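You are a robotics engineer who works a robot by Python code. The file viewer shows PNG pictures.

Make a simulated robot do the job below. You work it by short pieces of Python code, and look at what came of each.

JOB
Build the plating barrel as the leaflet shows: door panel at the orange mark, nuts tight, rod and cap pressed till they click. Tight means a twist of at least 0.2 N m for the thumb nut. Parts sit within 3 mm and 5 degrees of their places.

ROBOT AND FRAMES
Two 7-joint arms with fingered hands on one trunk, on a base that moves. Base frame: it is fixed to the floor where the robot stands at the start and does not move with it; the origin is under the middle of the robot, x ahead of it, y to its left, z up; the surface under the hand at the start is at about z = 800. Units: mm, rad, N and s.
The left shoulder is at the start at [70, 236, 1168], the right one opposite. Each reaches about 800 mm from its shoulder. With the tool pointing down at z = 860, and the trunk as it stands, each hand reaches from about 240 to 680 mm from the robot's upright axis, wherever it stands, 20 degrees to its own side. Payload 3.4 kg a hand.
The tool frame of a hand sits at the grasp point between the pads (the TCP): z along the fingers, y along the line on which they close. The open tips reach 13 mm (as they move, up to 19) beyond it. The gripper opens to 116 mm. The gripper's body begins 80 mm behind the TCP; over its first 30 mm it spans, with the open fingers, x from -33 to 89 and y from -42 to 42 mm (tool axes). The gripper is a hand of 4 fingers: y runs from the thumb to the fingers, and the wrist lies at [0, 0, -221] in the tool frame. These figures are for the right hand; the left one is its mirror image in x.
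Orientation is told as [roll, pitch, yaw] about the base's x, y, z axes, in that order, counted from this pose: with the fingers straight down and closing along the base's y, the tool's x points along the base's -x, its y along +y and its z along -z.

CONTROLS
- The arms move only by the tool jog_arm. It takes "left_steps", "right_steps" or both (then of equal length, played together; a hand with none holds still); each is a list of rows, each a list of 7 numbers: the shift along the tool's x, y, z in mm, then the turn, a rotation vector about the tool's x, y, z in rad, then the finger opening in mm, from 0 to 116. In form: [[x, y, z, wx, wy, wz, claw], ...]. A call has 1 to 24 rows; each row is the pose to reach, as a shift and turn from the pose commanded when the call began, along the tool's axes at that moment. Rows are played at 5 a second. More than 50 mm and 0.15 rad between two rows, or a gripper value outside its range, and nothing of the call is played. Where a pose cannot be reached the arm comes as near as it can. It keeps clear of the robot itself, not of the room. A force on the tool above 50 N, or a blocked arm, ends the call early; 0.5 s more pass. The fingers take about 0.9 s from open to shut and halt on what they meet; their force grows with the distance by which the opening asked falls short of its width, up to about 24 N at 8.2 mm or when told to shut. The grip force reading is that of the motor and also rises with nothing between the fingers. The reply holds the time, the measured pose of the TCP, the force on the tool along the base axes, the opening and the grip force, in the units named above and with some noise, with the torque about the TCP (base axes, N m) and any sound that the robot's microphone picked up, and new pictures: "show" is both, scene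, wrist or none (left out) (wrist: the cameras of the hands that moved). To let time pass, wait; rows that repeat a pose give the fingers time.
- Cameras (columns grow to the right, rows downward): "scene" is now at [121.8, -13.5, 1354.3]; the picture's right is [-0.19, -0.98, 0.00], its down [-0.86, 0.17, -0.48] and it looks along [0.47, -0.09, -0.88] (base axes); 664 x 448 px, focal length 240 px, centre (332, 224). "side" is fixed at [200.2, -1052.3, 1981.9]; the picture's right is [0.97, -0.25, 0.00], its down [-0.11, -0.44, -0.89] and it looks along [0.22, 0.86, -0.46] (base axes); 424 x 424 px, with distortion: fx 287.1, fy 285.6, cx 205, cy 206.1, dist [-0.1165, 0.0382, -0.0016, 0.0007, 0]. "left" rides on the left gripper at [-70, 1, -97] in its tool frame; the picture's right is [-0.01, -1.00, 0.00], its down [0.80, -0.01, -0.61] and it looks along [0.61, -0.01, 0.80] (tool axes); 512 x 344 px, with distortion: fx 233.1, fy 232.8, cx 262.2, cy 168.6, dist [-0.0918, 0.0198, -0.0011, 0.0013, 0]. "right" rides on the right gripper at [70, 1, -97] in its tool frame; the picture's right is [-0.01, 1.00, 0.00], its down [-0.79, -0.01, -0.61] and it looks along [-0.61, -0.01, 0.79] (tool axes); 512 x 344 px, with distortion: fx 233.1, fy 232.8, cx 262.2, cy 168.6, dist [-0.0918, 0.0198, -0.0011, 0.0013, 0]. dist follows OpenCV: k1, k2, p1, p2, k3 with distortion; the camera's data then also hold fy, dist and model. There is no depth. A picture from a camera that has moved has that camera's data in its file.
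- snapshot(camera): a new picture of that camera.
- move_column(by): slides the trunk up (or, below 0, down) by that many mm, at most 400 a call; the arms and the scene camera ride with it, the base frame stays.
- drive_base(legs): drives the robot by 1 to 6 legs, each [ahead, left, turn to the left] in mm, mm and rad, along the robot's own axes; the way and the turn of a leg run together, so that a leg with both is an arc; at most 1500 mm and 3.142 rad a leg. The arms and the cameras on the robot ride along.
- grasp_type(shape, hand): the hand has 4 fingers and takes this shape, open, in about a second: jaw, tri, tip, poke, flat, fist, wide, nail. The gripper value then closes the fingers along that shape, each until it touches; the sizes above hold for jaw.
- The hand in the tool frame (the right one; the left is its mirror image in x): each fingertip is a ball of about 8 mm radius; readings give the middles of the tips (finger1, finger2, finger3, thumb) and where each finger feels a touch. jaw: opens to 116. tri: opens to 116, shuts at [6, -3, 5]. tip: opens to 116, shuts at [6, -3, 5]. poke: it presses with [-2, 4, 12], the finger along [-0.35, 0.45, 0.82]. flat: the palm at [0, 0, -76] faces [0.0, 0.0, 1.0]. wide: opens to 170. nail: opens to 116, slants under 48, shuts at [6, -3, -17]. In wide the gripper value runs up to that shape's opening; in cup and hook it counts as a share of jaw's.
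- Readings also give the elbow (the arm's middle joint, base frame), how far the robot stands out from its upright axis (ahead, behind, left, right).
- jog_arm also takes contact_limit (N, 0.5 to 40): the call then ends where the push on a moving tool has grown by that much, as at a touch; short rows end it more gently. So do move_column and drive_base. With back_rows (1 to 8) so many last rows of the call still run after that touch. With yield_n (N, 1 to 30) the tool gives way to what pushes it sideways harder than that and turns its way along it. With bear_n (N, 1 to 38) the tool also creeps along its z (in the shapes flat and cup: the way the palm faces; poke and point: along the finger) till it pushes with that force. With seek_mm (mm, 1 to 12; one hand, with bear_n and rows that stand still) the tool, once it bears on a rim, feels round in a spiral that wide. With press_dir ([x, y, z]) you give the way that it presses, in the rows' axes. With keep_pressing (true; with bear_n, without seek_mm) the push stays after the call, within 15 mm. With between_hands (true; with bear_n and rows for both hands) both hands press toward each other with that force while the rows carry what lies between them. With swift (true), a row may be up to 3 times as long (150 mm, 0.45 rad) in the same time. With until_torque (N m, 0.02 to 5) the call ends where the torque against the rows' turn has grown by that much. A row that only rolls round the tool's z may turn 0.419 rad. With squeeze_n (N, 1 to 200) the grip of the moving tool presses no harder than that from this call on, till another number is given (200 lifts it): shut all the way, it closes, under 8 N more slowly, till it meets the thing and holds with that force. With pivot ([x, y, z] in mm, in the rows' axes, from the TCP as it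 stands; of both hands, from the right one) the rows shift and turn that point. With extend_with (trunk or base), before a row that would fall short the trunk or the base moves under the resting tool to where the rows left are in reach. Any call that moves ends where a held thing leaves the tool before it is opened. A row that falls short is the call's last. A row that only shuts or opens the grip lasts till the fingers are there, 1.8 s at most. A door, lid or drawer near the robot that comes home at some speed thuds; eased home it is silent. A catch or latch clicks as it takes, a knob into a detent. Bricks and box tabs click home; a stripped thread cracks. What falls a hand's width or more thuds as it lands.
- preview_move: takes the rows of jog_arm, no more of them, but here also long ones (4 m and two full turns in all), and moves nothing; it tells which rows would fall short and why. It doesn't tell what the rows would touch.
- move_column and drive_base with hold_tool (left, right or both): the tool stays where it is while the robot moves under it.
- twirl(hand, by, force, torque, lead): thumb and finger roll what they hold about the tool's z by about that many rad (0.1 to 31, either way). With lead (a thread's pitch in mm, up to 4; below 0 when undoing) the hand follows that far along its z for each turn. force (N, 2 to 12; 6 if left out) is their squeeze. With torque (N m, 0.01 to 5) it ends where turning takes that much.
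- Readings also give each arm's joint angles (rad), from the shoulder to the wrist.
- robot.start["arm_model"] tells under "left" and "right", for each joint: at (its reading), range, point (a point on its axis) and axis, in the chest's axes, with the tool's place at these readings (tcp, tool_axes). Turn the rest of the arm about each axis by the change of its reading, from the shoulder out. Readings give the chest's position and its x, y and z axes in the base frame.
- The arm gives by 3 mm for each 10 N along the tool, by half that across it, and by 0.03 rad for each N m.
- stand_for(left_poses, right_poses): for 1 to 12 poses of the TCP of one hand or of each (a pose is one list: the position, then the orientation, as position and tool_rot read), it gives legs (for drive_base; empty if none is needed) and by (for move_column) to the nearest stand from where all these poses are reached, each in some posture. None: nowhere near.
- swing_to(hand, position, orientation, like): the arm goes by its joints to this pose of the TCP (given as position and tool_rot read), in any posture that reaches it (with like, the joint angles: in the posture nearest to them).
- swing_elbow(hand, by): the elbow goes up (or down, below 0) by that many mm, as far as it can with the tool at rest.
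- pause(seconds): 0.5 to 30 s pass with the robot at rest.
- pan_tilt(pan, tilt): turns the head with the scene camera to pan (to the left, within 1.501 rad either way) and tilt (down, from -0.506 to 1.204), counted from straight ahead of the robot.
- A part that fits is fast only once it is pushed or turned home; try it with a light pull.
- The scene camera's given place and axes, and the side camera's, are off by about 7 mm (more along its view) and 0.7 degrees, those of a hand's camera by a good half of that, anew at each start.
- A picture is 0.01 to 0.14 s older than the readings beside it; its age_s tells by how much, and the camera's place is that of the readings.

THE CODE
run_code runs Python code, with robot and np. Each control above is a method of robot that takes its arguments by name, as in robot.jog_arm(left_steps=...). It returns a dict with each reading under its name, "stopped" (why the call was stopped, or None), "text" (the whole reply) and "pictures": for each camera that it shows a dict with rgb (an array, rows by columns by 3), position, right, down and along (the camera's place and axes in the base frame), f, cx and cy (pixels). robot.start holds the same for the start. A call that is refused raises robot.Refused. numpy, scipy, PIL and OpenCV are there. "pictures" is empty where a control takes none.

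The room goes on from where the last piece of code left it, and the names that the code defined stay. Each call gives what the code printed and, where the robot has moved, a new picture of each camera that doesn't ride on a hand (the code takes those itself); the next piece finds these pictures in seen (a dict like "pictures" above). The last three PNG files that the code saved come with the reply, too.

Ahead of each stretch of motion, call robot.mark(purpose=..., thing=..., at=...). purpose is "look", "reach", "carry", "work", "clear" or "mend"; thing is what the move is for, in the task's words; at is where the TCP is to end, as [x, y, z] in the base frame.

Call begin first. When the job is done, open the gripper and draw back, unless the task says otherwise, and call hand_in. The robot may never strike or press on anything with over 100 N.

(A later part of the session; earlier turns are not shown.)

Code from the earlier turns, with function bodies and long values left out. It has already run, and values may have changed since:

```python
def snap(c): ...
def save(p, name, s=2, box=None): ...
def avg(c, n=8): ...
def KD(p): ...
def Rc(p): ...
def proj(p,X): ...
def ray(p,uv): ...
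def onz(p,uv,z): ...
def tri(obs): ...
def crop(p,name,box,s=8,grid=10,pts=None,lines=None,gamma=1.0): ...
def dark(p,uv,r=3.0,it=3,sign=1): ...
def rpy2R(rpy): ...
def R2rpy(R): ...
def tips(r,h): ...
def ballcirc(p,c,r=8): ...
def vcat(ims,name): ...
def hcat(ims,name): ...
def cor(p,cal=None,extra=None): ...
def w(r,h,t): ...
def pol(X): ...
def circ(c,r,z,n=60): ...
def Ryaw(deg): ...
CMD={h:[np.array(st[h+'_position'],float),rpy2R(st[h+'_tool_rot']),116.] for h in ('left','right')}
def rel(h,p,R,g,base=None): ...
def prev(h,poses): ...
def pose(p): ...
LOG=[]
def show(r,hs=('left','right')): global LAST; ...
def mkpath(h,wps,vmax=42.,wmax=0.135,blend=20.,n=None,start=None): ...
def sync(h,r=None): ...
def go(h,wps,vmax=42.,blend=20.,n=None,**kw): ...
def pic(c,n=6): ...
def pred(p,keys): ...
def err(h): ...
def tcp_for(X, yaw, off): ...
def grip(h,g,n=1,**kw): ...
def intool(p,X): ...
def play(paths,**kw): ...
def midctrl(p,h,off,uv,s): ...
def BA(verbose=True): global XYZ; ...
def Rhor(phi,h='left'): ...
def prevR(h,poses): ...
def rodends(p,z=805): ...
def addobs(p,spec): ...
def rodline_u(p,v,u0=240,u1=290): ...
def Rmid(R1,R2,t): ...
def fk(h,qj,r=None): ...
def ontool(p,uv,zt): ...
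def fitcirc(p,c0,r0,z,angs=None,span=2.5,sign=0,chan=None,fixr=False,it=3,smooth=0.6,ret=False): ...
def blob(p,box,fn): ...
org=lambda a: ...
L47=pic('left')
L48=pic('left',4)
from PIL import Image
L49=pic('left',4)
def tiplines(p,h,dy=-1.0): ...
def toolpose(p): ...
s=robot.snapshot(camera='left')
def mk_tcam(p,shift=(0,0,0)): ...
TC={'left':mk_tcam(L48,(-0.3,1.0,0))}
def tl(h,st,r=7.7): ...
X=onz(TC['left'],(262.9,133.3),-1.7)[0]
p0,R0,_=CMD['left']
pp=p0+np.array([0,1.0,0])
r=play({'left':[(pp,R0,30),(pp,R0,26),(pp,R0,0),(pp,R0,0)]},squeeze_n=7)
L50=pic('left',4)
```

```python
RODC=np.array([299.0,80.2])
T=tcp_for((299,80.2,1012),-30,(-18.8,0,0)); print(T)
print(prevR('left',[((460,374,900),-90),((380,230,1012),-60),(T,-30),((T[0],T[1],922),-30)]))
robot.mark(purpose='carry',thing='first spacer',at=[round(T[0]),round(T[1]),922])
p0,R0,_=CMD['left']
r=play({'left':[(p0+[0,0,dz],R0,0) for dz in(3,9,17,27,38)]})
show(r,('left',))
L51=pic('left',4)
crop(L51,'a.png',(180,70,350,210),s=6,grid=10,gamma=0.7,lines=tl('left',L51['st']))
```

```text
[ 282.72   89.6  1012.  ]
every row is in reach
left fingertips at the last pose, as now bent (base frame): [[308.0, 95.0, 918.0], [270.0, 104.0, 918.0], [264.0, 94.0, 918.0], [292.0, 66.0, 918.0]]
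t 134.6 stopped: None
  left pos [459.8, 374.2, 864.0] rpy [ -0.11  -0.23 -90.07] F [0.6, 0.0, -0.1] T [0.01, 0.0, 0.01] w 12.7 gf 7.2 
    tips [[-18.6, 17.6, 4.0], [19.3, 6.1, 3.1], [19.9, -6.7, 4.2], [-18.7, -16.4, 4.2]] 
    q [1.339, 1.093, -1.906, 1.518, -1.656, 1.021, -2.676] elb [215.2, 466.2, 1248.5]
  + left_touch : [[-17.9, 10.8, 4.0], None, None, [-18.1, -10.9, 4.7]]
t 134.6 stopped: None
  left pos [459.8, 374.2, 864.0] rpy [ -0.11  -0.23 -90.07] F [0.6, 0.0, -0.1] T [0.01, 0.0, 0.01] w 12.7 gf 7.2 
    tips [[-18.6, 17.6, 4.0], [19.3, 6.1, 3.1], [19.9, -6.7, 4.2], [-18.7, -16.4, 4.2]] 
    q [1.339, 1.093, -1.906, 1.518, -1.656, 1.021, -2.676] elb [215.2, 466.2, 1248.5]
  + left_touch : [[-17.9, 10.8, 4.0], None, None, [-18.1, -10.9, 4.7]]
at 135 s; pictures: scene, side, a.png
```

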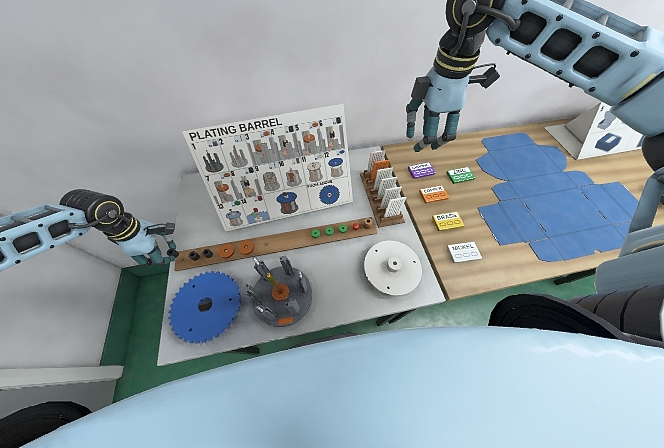

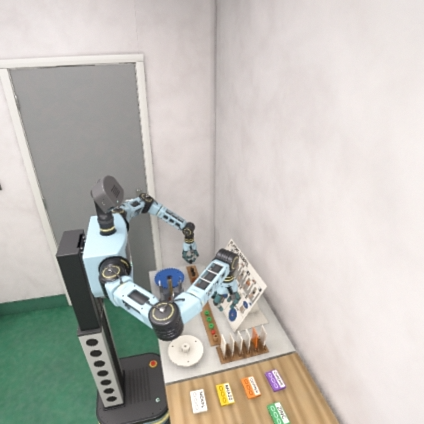

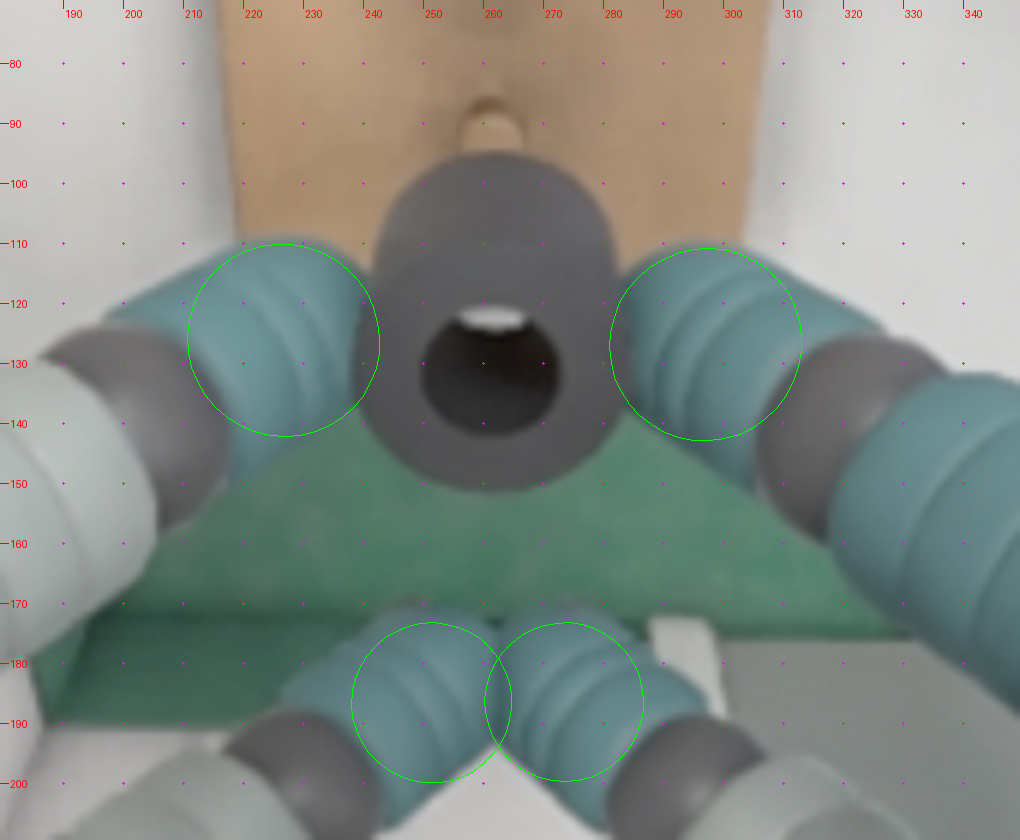

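```python
t=TC['left']
for z in(-2.5,-1.5):
    Xt=onz(t,(261.3,131.7),z)[0]; print('top',Xt.round(2),np.linalg.norm(onz(t,(238.4,131),z)[0]-onz(t,(284.3,131),z)[0]).round(2))
for z in(16.5,17.5,18.5,19.5):
    e=onz(t,(261.5,94.5),z)[0]; f=onz(t,(261.5,124.7),z)[0]; print(z,e.round(2),f.round(2),(e[0]+10.55).round(2),(f[0]-5.3).round(2))
T=tcp_for((299,80.2,1016),-30,(-18.8,0.6,0))
r=go('left',[((455,365,885),-88,0),((370,215,1005),-55,0),(T,-30,0)],vmax=30,blend=40)
show(r,('left',))
L52=pic('left',4)
crop(L52,'a.png',(180,30,350,170),s=6,grid=10,gamma=0.7,lines=tl('left',L52['st']))
Image.fromarray(np.clip(L52['rgb'],0,255).astype('uint8')).resize((1024,688),Image.LANCZOS).save('b.png')
```

```text
top [-19.42   0.88  -2.5 ] 21.04
top [-18.88   0.88  -1.5 ] 21.26
16.5 [-30.21   1.09  16.5 ] [-13.51   0.86  16.5 ] -19.66 -18.81
17.5 [-29.86   1.09  17.5 ] [-13.01   0.86  17.5 ] -19.31 -18.31
18.5 [-29.5   1.1  18.5] [-12.51   0.86  18.5 ] -18.95 -17.81
19.5 [-29.15   1.1   19.5 ] [-12.02   0.86  19.5 ] -18.6 -17.32
t 138.6 stopped: None
  left pos [282.3, 89.5, 1015.9] rpy [ -0.63  -0.23 -30.02] F [-1.0, -0.2, -0.6] T [0.0, -0.01, 0.01] w 12.7 gf 7.6 
    tips [[-18.6, 17.6, 4.0], [19.3, 6.1, 3.1], [19.9, -6.7, 4.2], [-18.7, -16.4, 4.2]] 
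    q [1.515, 0.721, -1.726, 2.421, -1.745, 1.464, -0.386] elb [292.8, 395.5, 1276.9]
  + left_touch : [[-18.9, 11.9, 4.1], None, None, [-19.2, -10.9, 3.8]]
  cmd [ 282.42   89.08 1016.  ] [  0.   0. -30.] err [-0.12  0.42 -0.1 ] [-0.66  0.12 -0.02]
t 138.6 stopped: None
  left pos [282.3, 89.5, 1015.9] rpy [ -0.63  -0.23 -30.02] F [-1.0, -0.2, -0.6] T [0.0, -0.01, 0.01] w 12.7 gf 7.6 
    tips [[-18.6, 17.6, 4.0], [19.3, 6.1, 3.1], [19.9, -6.7, 4.2], [-18.7, -16.4, 4.2]] 
    q [1.515, 0.721, -1.726, 2.421, -1.745, 1.464, -0.386] elb [292.8, 395.5, 1276.9]
  + left_touch : [[-18.9, 11.9, 4.1], None, None, [-19.2, -10.9, 3.8]]
at 139 s; pictures: scene, side, a.png, b.png
```

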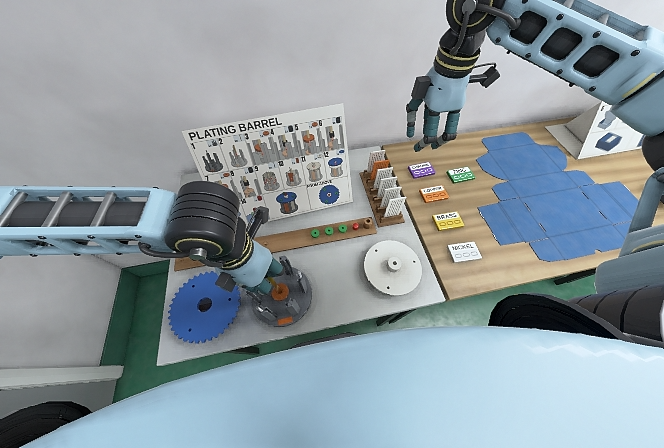

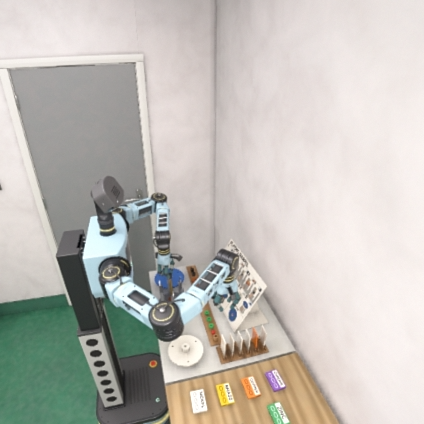

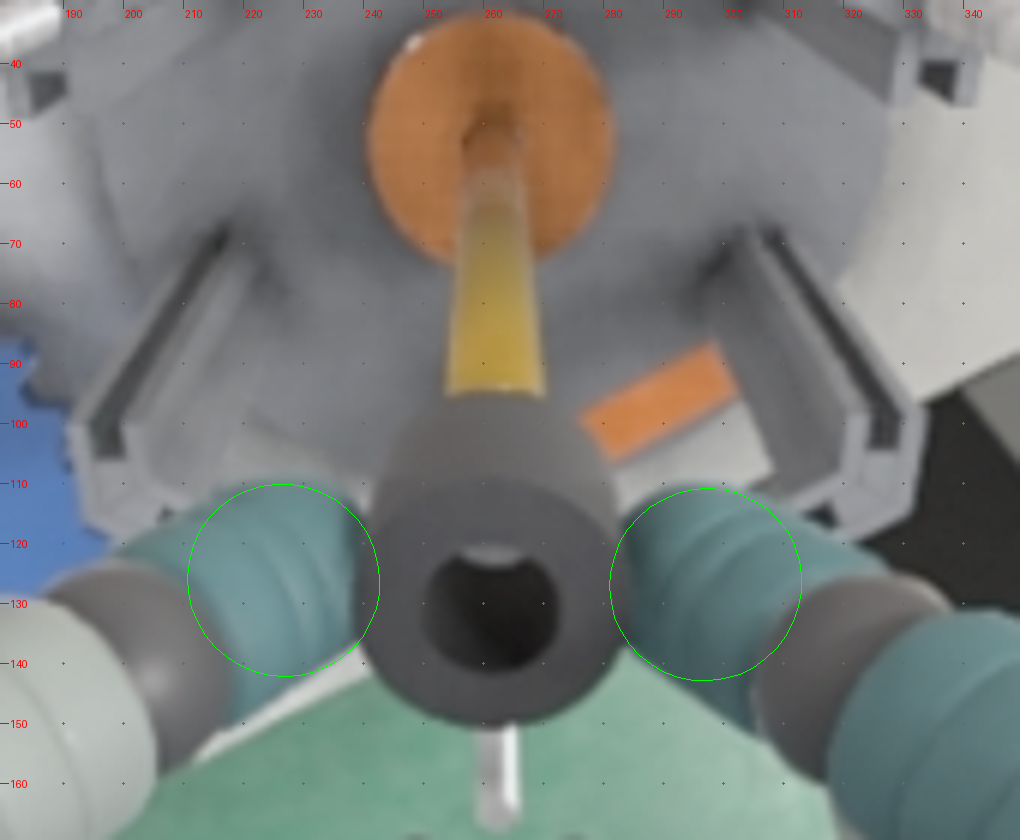

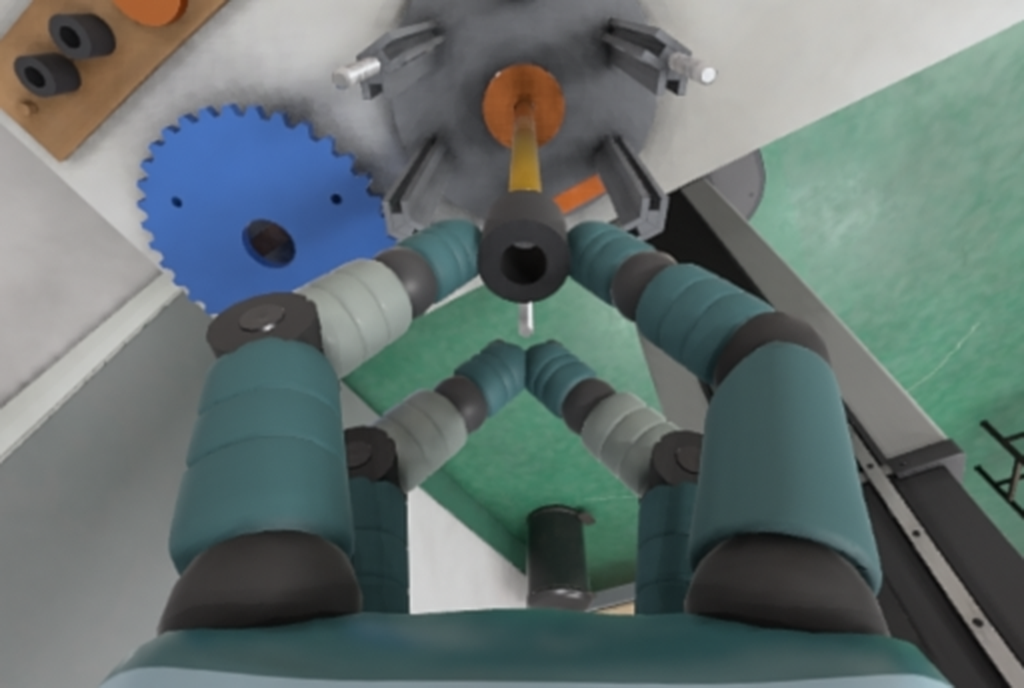

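```python
a=crop(L52,'a1.png',(155,20,205,60),s=10,grid=5)
b=crop(L52,'a2.png',(325,20,375,60),s=10,grid=5)
c=crop(L52,'a3.png',(238,140,288,180),s=10,grid=5)
ims=[Image.open(f) for f in('a1.png','a2.png','a3.png')]
W=sum(i.width for i in ims); im=Image.new('RGB',(W,ims[0].height)); x=0
for i in ims: im.paste(i,(x,0)); x+=i.width
im.save('a.png')
import os
for f in('a1.png','a2.png','a3.png'): os.remove(f)
q=cor(L52)
def pp_(q,X): return np.round(proj(q,np.array(X,float)),1)
for k in('stA','stB','stC'): print(k,XYZ[k].round(1),pp_(q,XYZ[k]))
print(pp_(q,(299,80.2,844.3)),pp_(q,(299,80.2,981)))
```

```text
stA [352.7 113.8 959.6] [[167.8  42.6]]
stB [244.2 111.5 959.5] [[259.6 166.3]]
stC [300.2  17.2 959.4] [[349.9  39.5]]
[[260.2  55.6]] [[259.7 102.2]]
at 139 s; pictures: a.png
```

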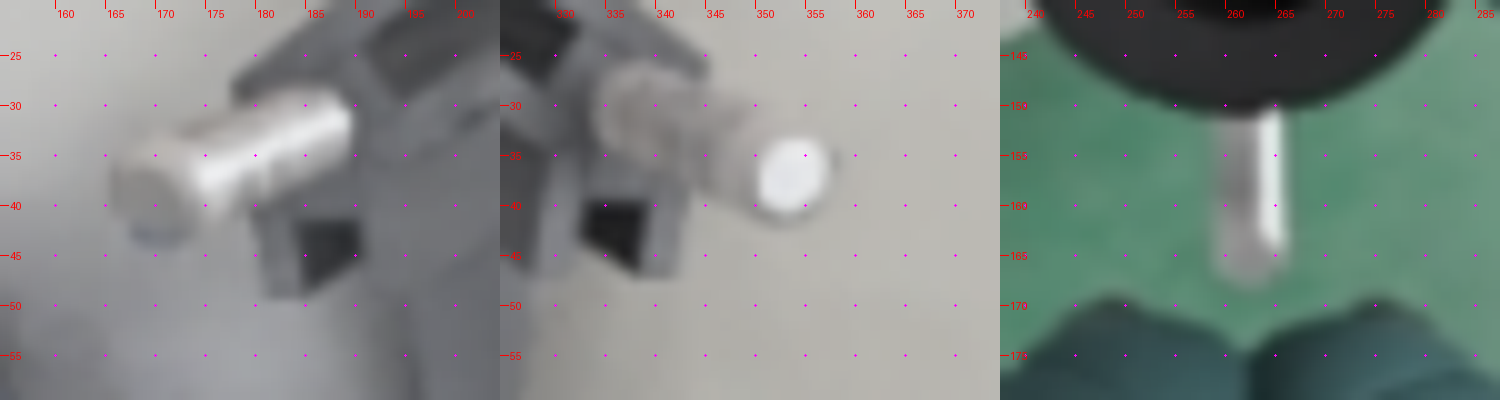

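```python
from scipy.optimize import least_squares
from scipy.spatial.transform import Rotation as Rot
def barrel_in_tool(p,obs,Rst=63.0,wr=3.0):
    """obs: list of (model point relative to barrel axis/base-z, uv). returns R,t : X_tool=R@Xm+t"""
    h=p['cam']; st=p['st']; Rm=rpy2R(st[h+'_tool_rot']); pm=np.array(st[h+'_position'])
    R0=Rm.T; t0=Rm.T@(np.array([299,80.5,0])-pm)
    piv=np.array([0,0,960.])
    def mk(x):
        R=R0@Rot.from_rotvec(x[3:6]).as_matrix(); t=t0+R0@piv-R@piv+x[:3]; return R,t
    def res(x):
        R,t=mk(x); e=[(proj(TC[h],R@np.array(m,float)+t)[0]-uv)/0.5 for m,uv in obs]
        return np.concatenate(e+[x[3:5]/0.008,[x[5]/0.05],[x[2]/1.5]])
    s=least_squares(res,np.zeros(6)); print('res',s.fun.round(1),'x',s.x[:3].round(2),np.degrees(s.x[3:]).round(2))
    return mk(s.x)
def stud(a,Rr=63.2): return (Rr*np.cos(np.radians(a)),Rr*np.sin(np.radians(a)),959.5)
cen=(XYZ['stA']+XYZ['stB']+XYZ['stC'])/3; print(cen,[np.linalg.norm((XYZ[k]-cen)[:2]).round(2) for k in('stA','stB','stC')])
for Rr in(63,63.5,64):
    R,t=barrel_in_tool(L52,[(stud(31,Rr),(169.6,39.0)),(stud(151,Rr),(262.5,165.5)),(stud(271,Rr),(353.8,37.0)),((0,0,844.3),(261.2,53.3))])
    print(Rr,'rod top in tool',(R@np.array([0,0,981.])+t).round(2),(R@np.array([0,0,900.])+t).round(2))
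```

```text
[299.02  80.85 959.51] [np.float64(63.03), np.float64(62.85), np.float64(63.64)]
res [ 0.2 -0.2  0.  -0.1 -0.3 -0.2  0.2  0.6 -0.4 -1.2  0.1 -1. ] x [-1.81 -0.2  -1.53] [-0.18 -0.53  0.25]
63 rod top in tool [-20.43   0.7   33.44] [-20.88   1.76 114.43]
res [ 0.  -0.2  0.  -0.1 -0.1 -0.2  0.2  0.7 -0.4 -1.3  0.1 -0.3] x [-1.44 -0.2  -0.44] [-0.2  -0.58  0.25]
63.5 rod top in tool [-20.04   0.71  34.53] [-20.57   1.76 115.52]
res [-0.2 -0.2  0.  -0.   0.  -0.2  0.2  0.8 -0.5 -1.4  0.1  0.4] x [-1.06 -0.2   0.65] [-0.23 -0.63  0.25]
64 rod top in tool [-19.64   0.71  35.62] [-20.26   1.77 116.61]
at 139 s; pictures: none, as the robot has not moved
```

```python
p0,R0,_=CMD['left']
pp=p0+R0@np.array([-0.7,-0.1,0])
rows=[(np.r_[pp[:2],z],R0,0) for z in(1011,1006,1002,999,996,993,990)]
r=play({'left':rows},contact_limit=2)
show(r,('left',))
L53=pic('left',4)
crop(L53,'a.png',(180,30,350,170),s=6,grid=10,gamma=0.7,lines=tl('left',L53['st']))
```

```text
t 140.6 stopped: None
  left pos [283.3, 88.4, 988.6] rpy [ -0.63  -0.23 -30.14] F [-0.6, -0.4, 0.4] T [0.0, -0.01, 0.01] w 12.7 gf 7.2 
    tips [[-18.8, 17.1, 4.2], [19.3, 6.1, 3.1], [19.9, -6.7, 4.2], [-18.7, -16.4, 4.2]] 
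    q [1.463, 0.707, -1.784, 2.386, -1.836, 1.428, -0.391] elb [293.3, 393.5, 1261.6]
  + left_touch : [[-18.4, 12.5, 3.9], None, None, [-18.7, -9.2, 3.7]]
t 140.6 stopped: None
  left pos [283.3, 88.4, 988.6] rpy [ -0.63  -0.23 -30.14] F [-0.6, -0.4, 0.4] T [0.0, -0.01, 0.01] w 12.7 gf 7.2 
    tips [[-18.8, 17.1, 4.2], [19.3, 6.1, 3.1], [19.9, -6.7, 4.2], [-18.7, -16.4, 4.2]] 
    q [1.463, 0.707, -1.784, 2.386, -1.836, 1.428, -0.391] elb [293.3, 393.5, 1261.6]
  + left_touch : [[-18.4, 12.5, 3.9], None, None, [-18.7, -9.2, 3.7]]
at 141 s; pictures: scene, side, a.png
```

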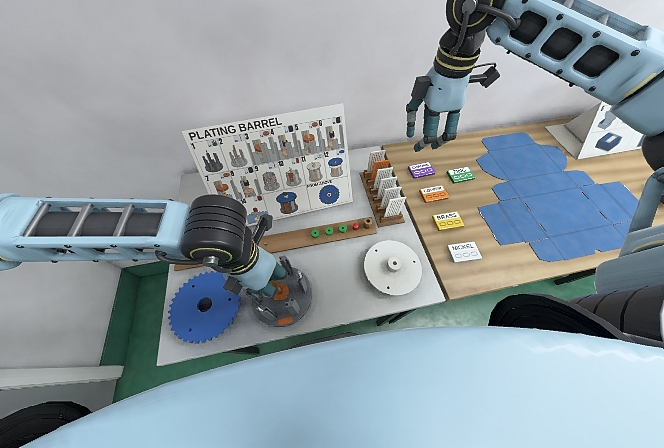

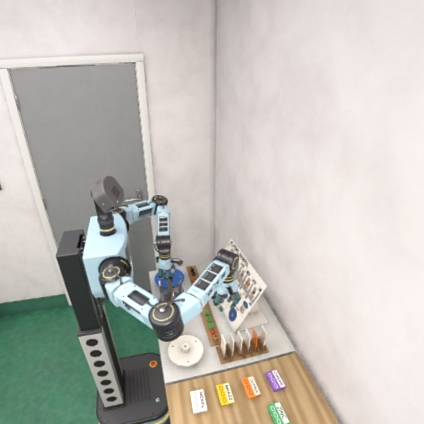

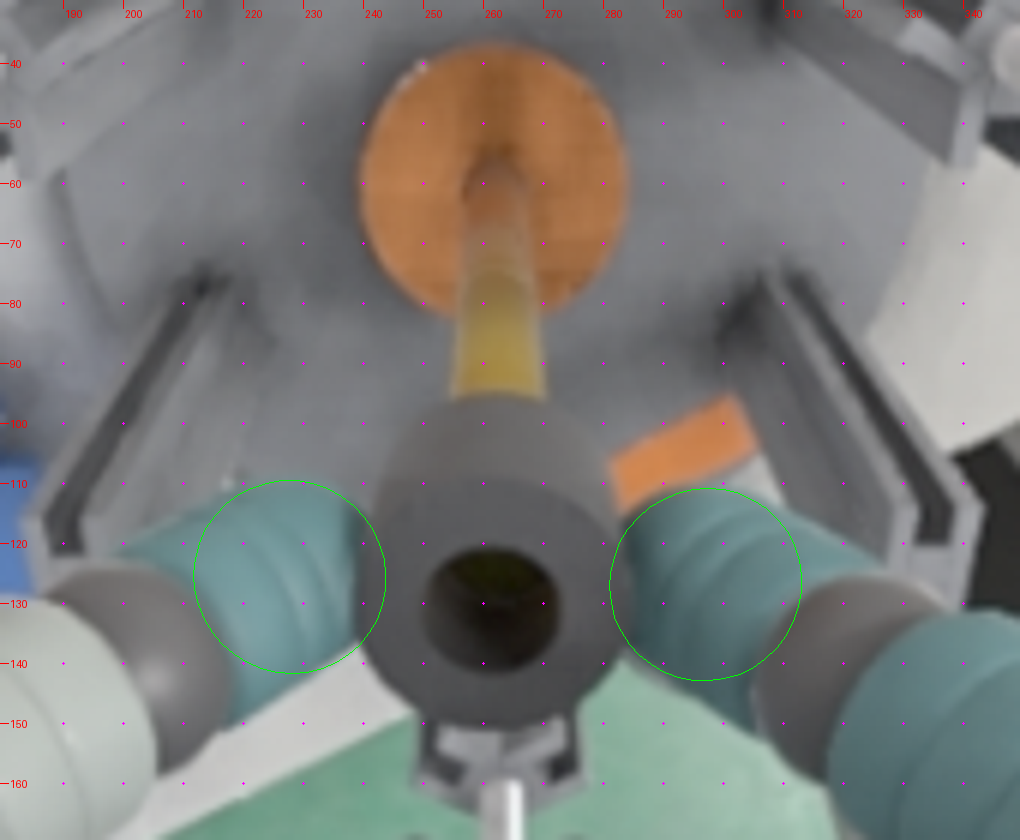

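```python
p0,R0,_=CMD['left']
rows=[(np.r_[p0[:2],z],R0,0) for z in(984,976,968,960,952,944,936,929,924)]
r=play({'left':rows},contact_limit=4)
show(r,('left',))
L54=pic('left',3)
Image.fromarray(np.clip(L54['rgb'],0,255).astype('uint8')).resize((1024,688),Image.LANCZOS).save('b.png')
print(len(LOG),type(LOG[-1]))
```

```text
t 143.7 stopped: None
  left pos [284.3, 88.4, 923.5] rpy [ -0.63  -0.23 -30.14] F [-0.8, -1.5, -0.1] T [0.01, -0.03, -0.04] w 12.7 gf 6.9 
    tips [[-18.8, 17.1, 4.2], [19.3, 6.1, 3.1], [19.9, -6.7, 4.2], [-18.7, -16.4, 4.2]] 
    q [1.346, 0.668, -1.92, 2.279, -2.037, 1.319, -0.394] elb [292.1, 385.0, 1230.5]
  + left_touch : [[-19.0, 12.5, 4.9], None, None, [-17.6, -10.3, 3.7]]
t 143.7 stopped: None
  left pos [284.3, 88.4, 923.5] rpy [ -0.63  -0.23 -30.14] F [-0.8, -1.5, -0.1] T [0.01, -0.03, -0.04] w 12.7 gf 6.9 
    tips [[-18.8, 17.1, 4.2], [19.3, 6.1, 3.1], [19.9, -6.7, 4.2], [-18.7, -16.4, 4.2]] 
    q [1.346, 0.668, -1.92, 2.279, -2.037, 1.319, -0.394] elb [292.1, 385.0, 1230.5]
  + left_touch : [[-19.0, 12.5, 4.9], None, None, [-17.6, -10.3, 3.7]]
78 <class 'dict'>
at 144 s; pictures: scene, side, b.png
```

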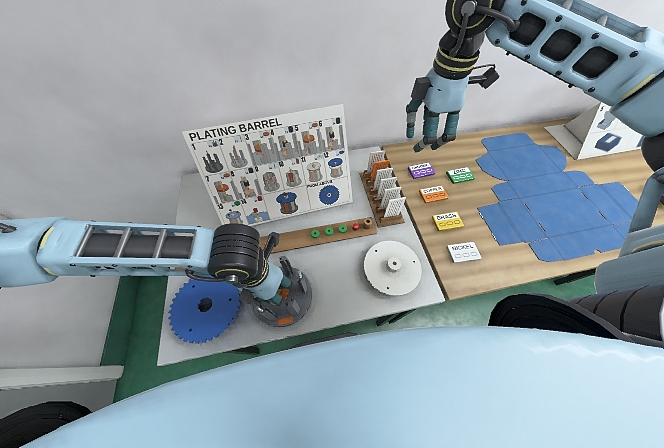

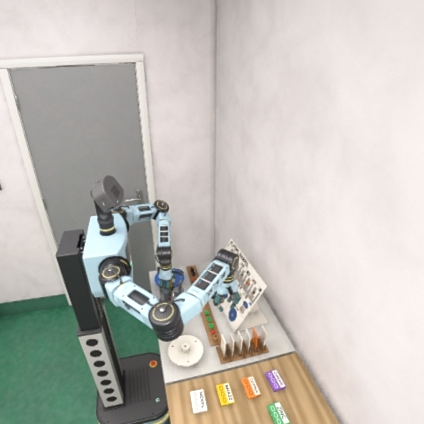

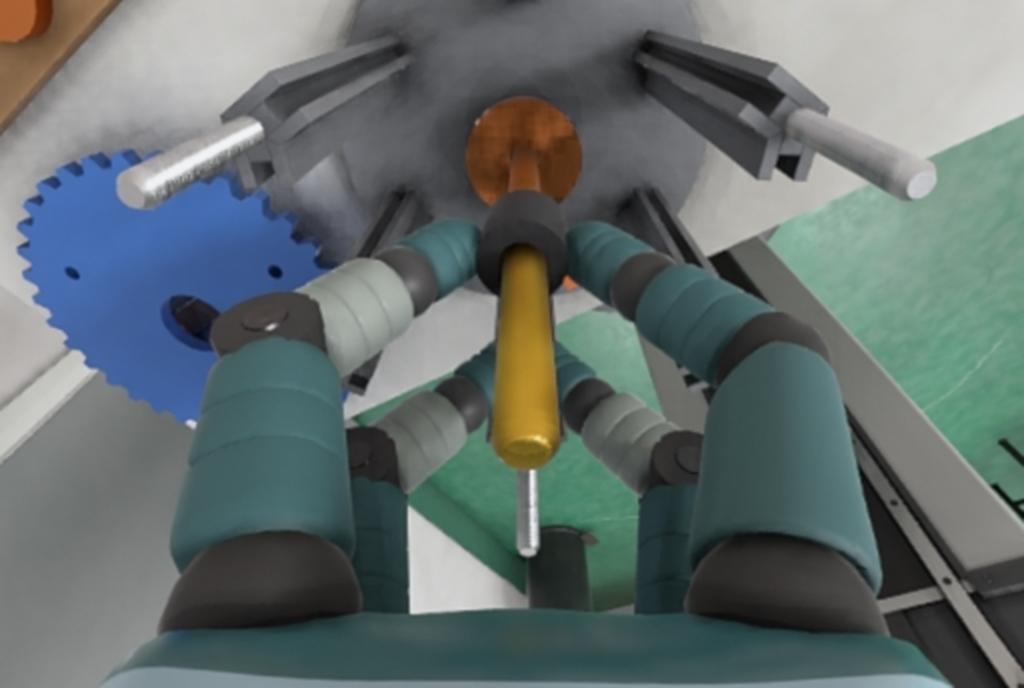

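```python
# leaflet lean (no motion)
S=pic('scene',3); qs=cor(S)
A=onz(qs,(226,231),800)[0]; B=onz(qs,(352,202),800)[0]; e=(B-A)/np.linalg.norm(B-A)
for uv,O in(((183,131),A),((345,104),B)):
    d=np.ravel(ray(qs,uv)); c=np.array(qs['position']); s=((O-c)@e)/(d@e); print(O.round(0),(c+s*d).round(0))
p0,R0,_=CMD['left']
robot.mark(purpose='clear',thing='first spacer',at=[283,89,1002])
r=play({'left':[(p0,R0,25),(p0,R0,25),(p0+[0,0,8],R0,25),(p0+[0,0,35],R0,25),(p0+[0,0,62],R0,25)]})
show(r,('left',)); print([l for l in r['text'].split('\n') if 'sound' in l or 'heard' in l])
L55=pic('left',3)
Image.fromarray(np.clip(L55['rgb'],0,255).astype('uint8')).resize((1024,688),Image.LANCZOS).save('b.png')
```

```text
[536. 231. 800.] [ 685.  241. 1061.]
[ 563. -185.  800.] [ 693. -177. 1074.]
t 145.8 stopped: None
  left pos [283.5, 88.1, 985.1] rpy [ -0.23  -0.34 -30.08] F [0.6, 0.1, -0.3] T [0.01, -0.01, 0.02] w 24.7 gf 0.1 
    tips [[-18.7, 20.2, 4.8], [19.1, 20.2, 5.2], [18.3, -20.0, 4.1], [-19.1, -19.5, 3.6]] 
    q [1.454, 0.698, -1.798, 2.381, -1.861, 1.426, -0.38] elb [295.7, 388.8, 1257.7]
t 145.8 stopped: None
  left pos [283.5, 88.1, 985.1] rpy [ -0.23  -0.34 -30.08] F [0.6, 0.1, -0.3] T [0.01, -0.01, 0.02] w 24.7 gf 0.1 
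    tips [[-18.7, 20.2, 4.8], [19.1, 20.2, 5.2], [18.3, -20.0, 4.1], [-19.1, -19.5, 3.6]] 
    q [1.454, 0.698, -1.798, 2.381, -1.861, 1.426, -0.38] elb [295.7, 388.8, 1257.7]
[]
at 146 s; pictures: scene, side, b.png
```

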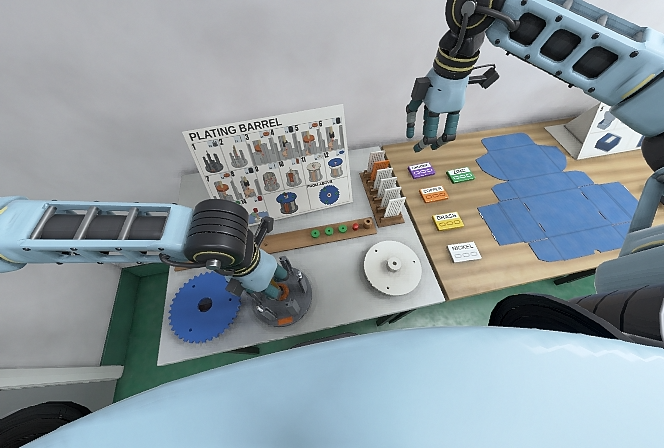

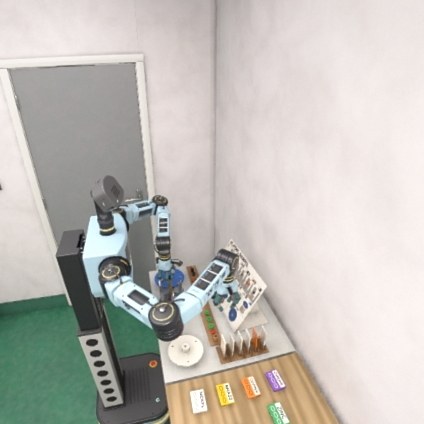

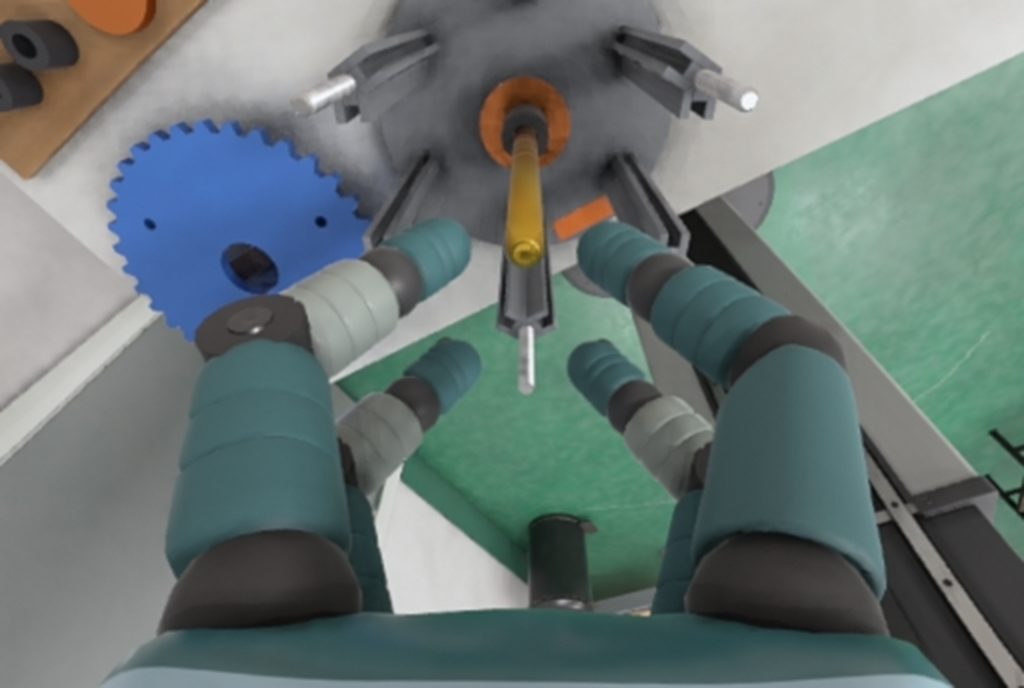

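```python
for r_ in LOG[-22:-8]:
    print(r_['time'],r_['stopped'],r_['left_position'],r_['left_gripper_width'],r_['left_grasp_force'],r_['left_ft_force'],r_.get('left_touch'))
robot.mark(purpose='reach',thing='second disc',at=[460,169,822])
r=go('left',[((284,88.5,1004),-30,26),((410,150,1000),-8,34),((460,169.5,905),0,40),((460,169.5,848),0,40)],vmax=42,blend=22)
show(r,('left',))
L56=pic('left',4)
crop(L56,'a.png',(180,70,350,210),s=6,grid=10,gamma=0.8,lines=tl('left',L56['st']))
```

```text
112.5 None [454.9, 65.5, 838.1] 22.7 10.1 [-0.5, -0.2, -0.3] [[-14.3, 16.1, 12.3], [14.1, 14.3, 12.6], [14.1, -15.9, 12.1], [-14.8, -16.8, 12.1]]
114.5 None [455.1, 65.9, 838.1] 22.7 9.9 [-0.5, 0.0, -1.3] [[-14.4, 15.6, 11.7], [13.6, 14.6, 12.0], [14.6, -16.6, 11.5], [-14.4, -17.4, 11.6]]
117.7 None [297.6, 82.2, 1010.5] 22.8 9.8 [0.4, 0.1, -0.4] [[-14.1, 16.2, 12.2], [13.6, 14.3, 12.6], [14.1, -16.3, 12.1], [-14.7, -17.0, 12.2]]
119.3 stopped in row 6 (left hand): the force on the tool changed by as much as was asked; the commanded pose now lies on the row's line, as far along as the tool got [298.2, 81.7, 998.2] 22.6 10.4 [-0.3, -1.3, -1.1] [[-14.0, 16.1, 12.2], [14.0, 14.1, 10.4], [14.2, -16.6, 12.5], [-15.2, -18.0, 11.9]]
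120.8 None [298.6, 82.0, 981.0] 22.6 10.2 [-1.2, -0.8, -0.6] [[-14.2, 15.8, 12.0], [14.0, 13.9, 10.9], [13.4, -16.2, 12.3], [-15.3, -18.4, 12.3]]
124.0 None [297.6, 80.3, 910.2] 22.6 10.2 [0.1, 0.3, -0.6] [[-13.8, 15.3, 11.6], [13.8, 13.9, 11.5], [14.1, -15.6, 11.5], [-14.6, -18.0, 12.5]]
125.3 None [298.4, 79.7, 925.4] 26.6 0.1 [-0.5, 1.1, 0.9] None
130.0 None [461.7, 369.3, 853.1] 33.5 0.1 [-0.3, -0.4, -0.1] None
131.1 None [459.6, 372.1, 827.5] 33.5 0.1 [0.4, 0.5, -0.5] None
131.1 None [459.6, 372.1, 827.5] 33.5 0.1 [0.4, 0.5, -0.5] None
133.0 None [460.7, 373.7, 826.8] 12.8 6.7 [0.2, -0.7, 0.0] [[-17.6, 10.5, 3.9], None, None, [-17.6, -10.9, 3.9]]
133.0 None [460.7, 373.7, 826.8] 12.8 6.7 [0.2, -0.7, 0.0] [[-17.6, 10.5, 3.9], None, None, [-17.6, -10.9, 3.9]]
134.6 None [459.8, 374.2, 864.0] 12.7 7.2 [0.6, 0.0, -0.1] [[-17.9, 10.8, 4.0], None, None, [-18.1, -10.9, 4.7]]
134.6 None [459.8, 374.2, 864.0] 12.7 7.2 [0.6, 0.0, -0.1] [[-17.9, 10.8, 4.0], None, None, [-18.1, -10.9, 4.7]]
t 148.3 stopped: None
  left pos [461.3, 168.0, 846.7] rpy [-0.34  0.06  0.17] F [0.2, 0.4, -0.7] T [-0.01, -0.02, -0.02] w 39.7 gf 0.0 
    tips [[-18.7, 28.4, 5.4], [18.0, 27.9, 5.4], [18.8, -28.2, 5.9], [-18.6, -27.9, 5.2]] 
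    q [1.243, 0.66, -1.834, 1.557, -1.85, 1.107, -0.572] elb [288.7, 379.9, 1209.1]
  cmd [460.  169.5 848. ] [0. 0. 0.] err [ 1.3 -1.5 -1.3] [-0.34  0.06  0.17]
t 148.3 stopped: None
  left pos [461.3, 168.0, 846.7] rpy [-0.34  0.06  0.17] F [0.2, 0.4, -0.7] T [-0.01, -0.02, -0.02] w 39.7 gf 0.0 
    tips [[-18.7, 28.4, 5.4], [18.0, 27.9, 5.4], [18.8, -28.2, 5.9], [-18.6, -27.9, 5.2]] 
    q [1.243, 0.66, -1.834, 1.557, -1.85, 1.107, -0.572] elb [288.7, 379.9, 1209.1]
at 148 s; pictures: scene, side, a.png
```

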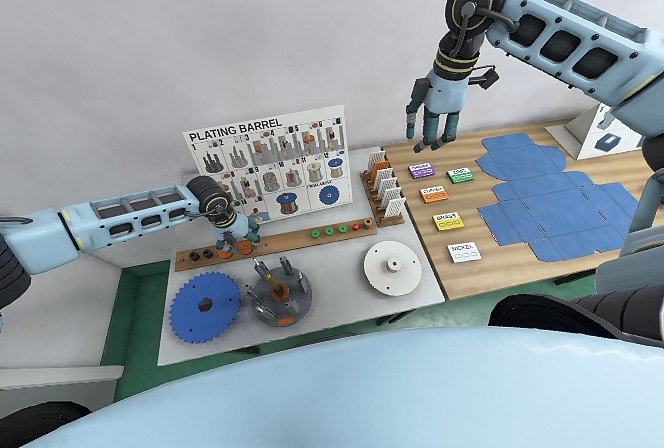

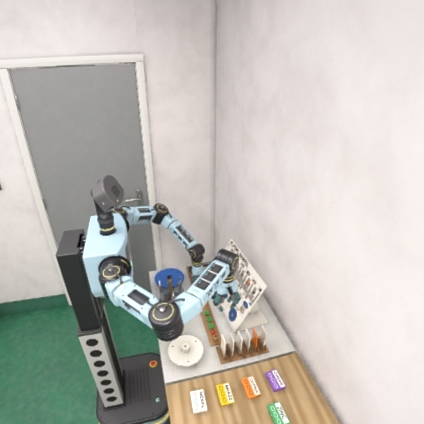

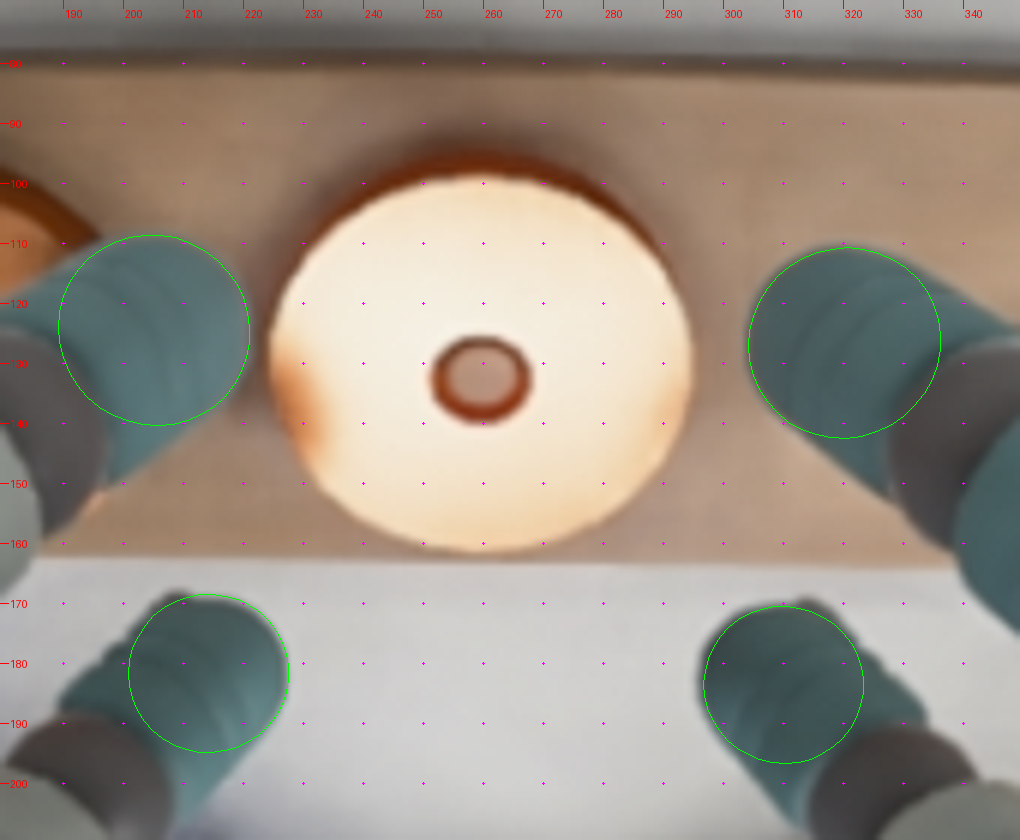

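```python
t=TC['left']
for z in(29.5,30.5,31.5):
    X=onz(t,(259.8,132.8),z)[0]; print(z,X.round(2),np.linalg.norm(onz(t,(224.3,129),z)[0]-onz(t,(295.2,130),z)[0]).round(2),(onz(t,(260,98.5),z)[0]-onz(t,(260,161.4),z)[0]).round(2))
print(toolpose(L56)[0])
for r_ in LOG[-32:-23]:
    print(r_['time'],r_['stopped'],r_['left_position'],r_['left_gripper_width'],r_['left_grasp_force'],r_['left_ft_force'],r_.get('left_touch'),r_['left_fingertips'])
```

```text
29.5 [-1.52  1.84 29.5 ] 43.29 [-43.39   0.43   0.  ]
30.5 [-0.98  1.85 30.5 ] 43.63 [-43.73   0.43   0.  ]
31.5 [-0.44  1.86 31.5 ] 43.97 [-44.07   0.44   0.  ]
[459.61 167.45 847.67]
99.3 stopped in row 8 (left hand): the force on the tool changed by as much as was asked; the commanded pose now lies on the row's line, as far along as the tool got [280.9, 80.0, 967.7] 10.8 19.7 [-1.0, 0.5, 3.8] [[-18.9, 6.1, 3.1], None, None, [-18.9, -3.3, 2.6]] [[-18.6, 10.0, 2.9], [19.6, 5.7, 0.4], [19.9, -5.3, 0.7], [-18.4, -9.4, 3.2]]
100.8 None [279.9, 80.4, 967.0] 9.0 20.3 [-0.9, 1.1, 0.3] [[-19.0, 4.3, 2.2], None, None, [-19.4, -4.6, 2.4]] [[-18.6, 10.0, 2.9], [19.6, 5.7, 0.4], [19.9, -5.3, 0.7], [-17.4, -9.4, 3.4]]
102.3 None [280.9, 80.1, 969.4] 8.5 19.7 [-0.1, 1.2, -3.6] [[-19.0, 4.7, 4.2], None, None, [-19.3, -5.1, 4.5]] [[-19.2, 10.1, 4.4], [19.6, 5.7, 0.4], [19.9, -5.3, 0.7], [-18.3, -9.9, 3.7]]
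104.1 None [279.5, 79.9, 980.8] 24.2 0.0 [-0.5, -0.3, 0.8] None [[-19.6, 20.3, 4.1], [18.9, 20.1, 5.1], [19.6, -19.8, 4.3], [-19.0, -21.1, 5.5]]
106.8 None [456.0, 65.7, 847.5] 41.8 0.0 [0.9, -0.2, 0.0] None [[-18.8, 29.3, 4.4], [19.4, 29.1, 5.3], [19.1, -29.1, 4.6], [-18.8, -29.0, 5.1]]
108.2 None [455.8, 66.2, 822.9] 37.7 0.1 [-0.5, 0.5, 2.9] [[-18.2, 30.1, 13.4], None, None, [-19.3, -29.6, 15.0]] [[-18.6, 27.1, 5.0], [19.0, 27.8, 4.8], [18.6, -28.5, 4.8], [-18.5, -26.3, 5.1]]
109.6 None [456.0, 65.7, 822.4] 39.3 0.1 [-0.1, -0.5, 3.6] [[-19.3, 29.6, 14.2], [19.0, 29.8, 13.4], None, None] [[-18.6, 27.1, 5.0], [19.0, 27.3, 5.0], [19.5, -26.4, 4.9], [-19.4, -27.0, 4.0]]
110.9 None [454.9, 66.4, 821.2] 29.9 10.1 [-0.2, 0.5, 2.1] [[-15.6, 16.1, 4.8], [14.9, 13.4, 5.5], [15.5, -14.4, 4.5], [-15.8, -16.3, 4.6]] [[-18.8, 20.4, 3.6], [19.4, 17.1, 3.2], [19.3, -17.7, 2.8], [-19.6, -19.8, 3.6]]
112.5 None [454.9, 65.5, 838.1] 22.7 10.1 [-0.5, -0.2, -0.3] [[-14.3, 16.1, 12.3], [14.1, 14.3, 12.6], [14.1, -15.9, 12.1], [-14.8, -16.8, 12.1]] [[-18.8, 15.3, 3.4], [19.6, 11.7, 2.5], [18.7, -15.6, 2.4], [-19.5, -15.4, 2.1]]
at 148 s; pictures: none, as the robot has not moved
```

```python
r=go('left',[((460.2,170.8,834),0,39),((460.2,170.8,824.8),0,38.5)],vmax=12,blend=5)
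p0,R0,_=CMD['left']
r=play({'left':[(p0,R0,38.5)]*4},bear_n=2)
show(r,('left',))
sync('left')
L57=pic('left',3)
crop(L57,'a.png',(180,70,350,210),s=6,grid=10,gamma=0.8,lines=tl('left',L57['st']))
```

```text
t 149.5 stopped: None
  left pos [460.8, 170.5, 824.2] rpy [-0.34 -0.06  0.06] F [0.5, 0.7, 0.0] T [0.02, -0.01, 0.01] w 38.1 gf 0.0 
    tips [[-18.8, 27.2, 5.0], [19.1, 26.2, 4.9], [17.9, -26.7, 5.4], [-18.8, -26.2, 5.3]] 
    q [1.199, 0.63, -1.843, 1.491, -1.866, 1.063, -0.592] elb [286.2, 376.0, 1197.7]
  cmd [460.2 170.8 824.8] [0. 0. 0.] err [ 0.6 -0.3 -0.6] [-0.34 -0.06  0.06]
t 150.8 stopped: None
  left pos [461.4, 170.4, 822.3] rpy [-0.34 -0.06  0.06] F [0.5, 0.4, 1.3] T [0.04, 0.03, -0.02] w 38.1 gf 0.0 
    tips [[-18.8, 27.2, 5.0], [19.1, 26.2, 4.9], [17.9, -26.7, 5.4], [-18.8, -26.2, 5.3]] 
    q [1.196, 0.627, -1.843, 1.482, -1.866, 1.058, -0.595] elb [287.0, 374.2, 1198.9]
  + left_mean force : [0.28, -0.04, 0.08]
  + left_touch : [None, [19.0, 28.9, 13.8], None, None]
  + right_mean force : [-0.28, 0.16, 0.31]
t 150.8 stopped: None
  left pos [461.4, 170.4, 822.3] rpy [-0.34 -0.06  0.06] F [0.5, 0.4, 1.3] T [0.04, 0.03, -0.02] w 38.1 gf 0.0 
    tips [[-18.8, 27.2, 5.0], [19.1, 26.2, 4.9], [17.9, -26.7, 5.4], [-18.8, -26.2, 5.3]] 
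    q [1.196, 0.627, -1.843, 1.482, -1.866, 1.058, -0.595] elb [287.0, 374.2, 1198.9]
  + left_mean force : [0.28, -0.04, 0.08]
  + left_touch : [None, [19.0, 28.9, 13.8], None, None]
  + right_mean force : [-0.28, 0.16, 0.31]
at 151 s; pictures: scene, side, a.png
```

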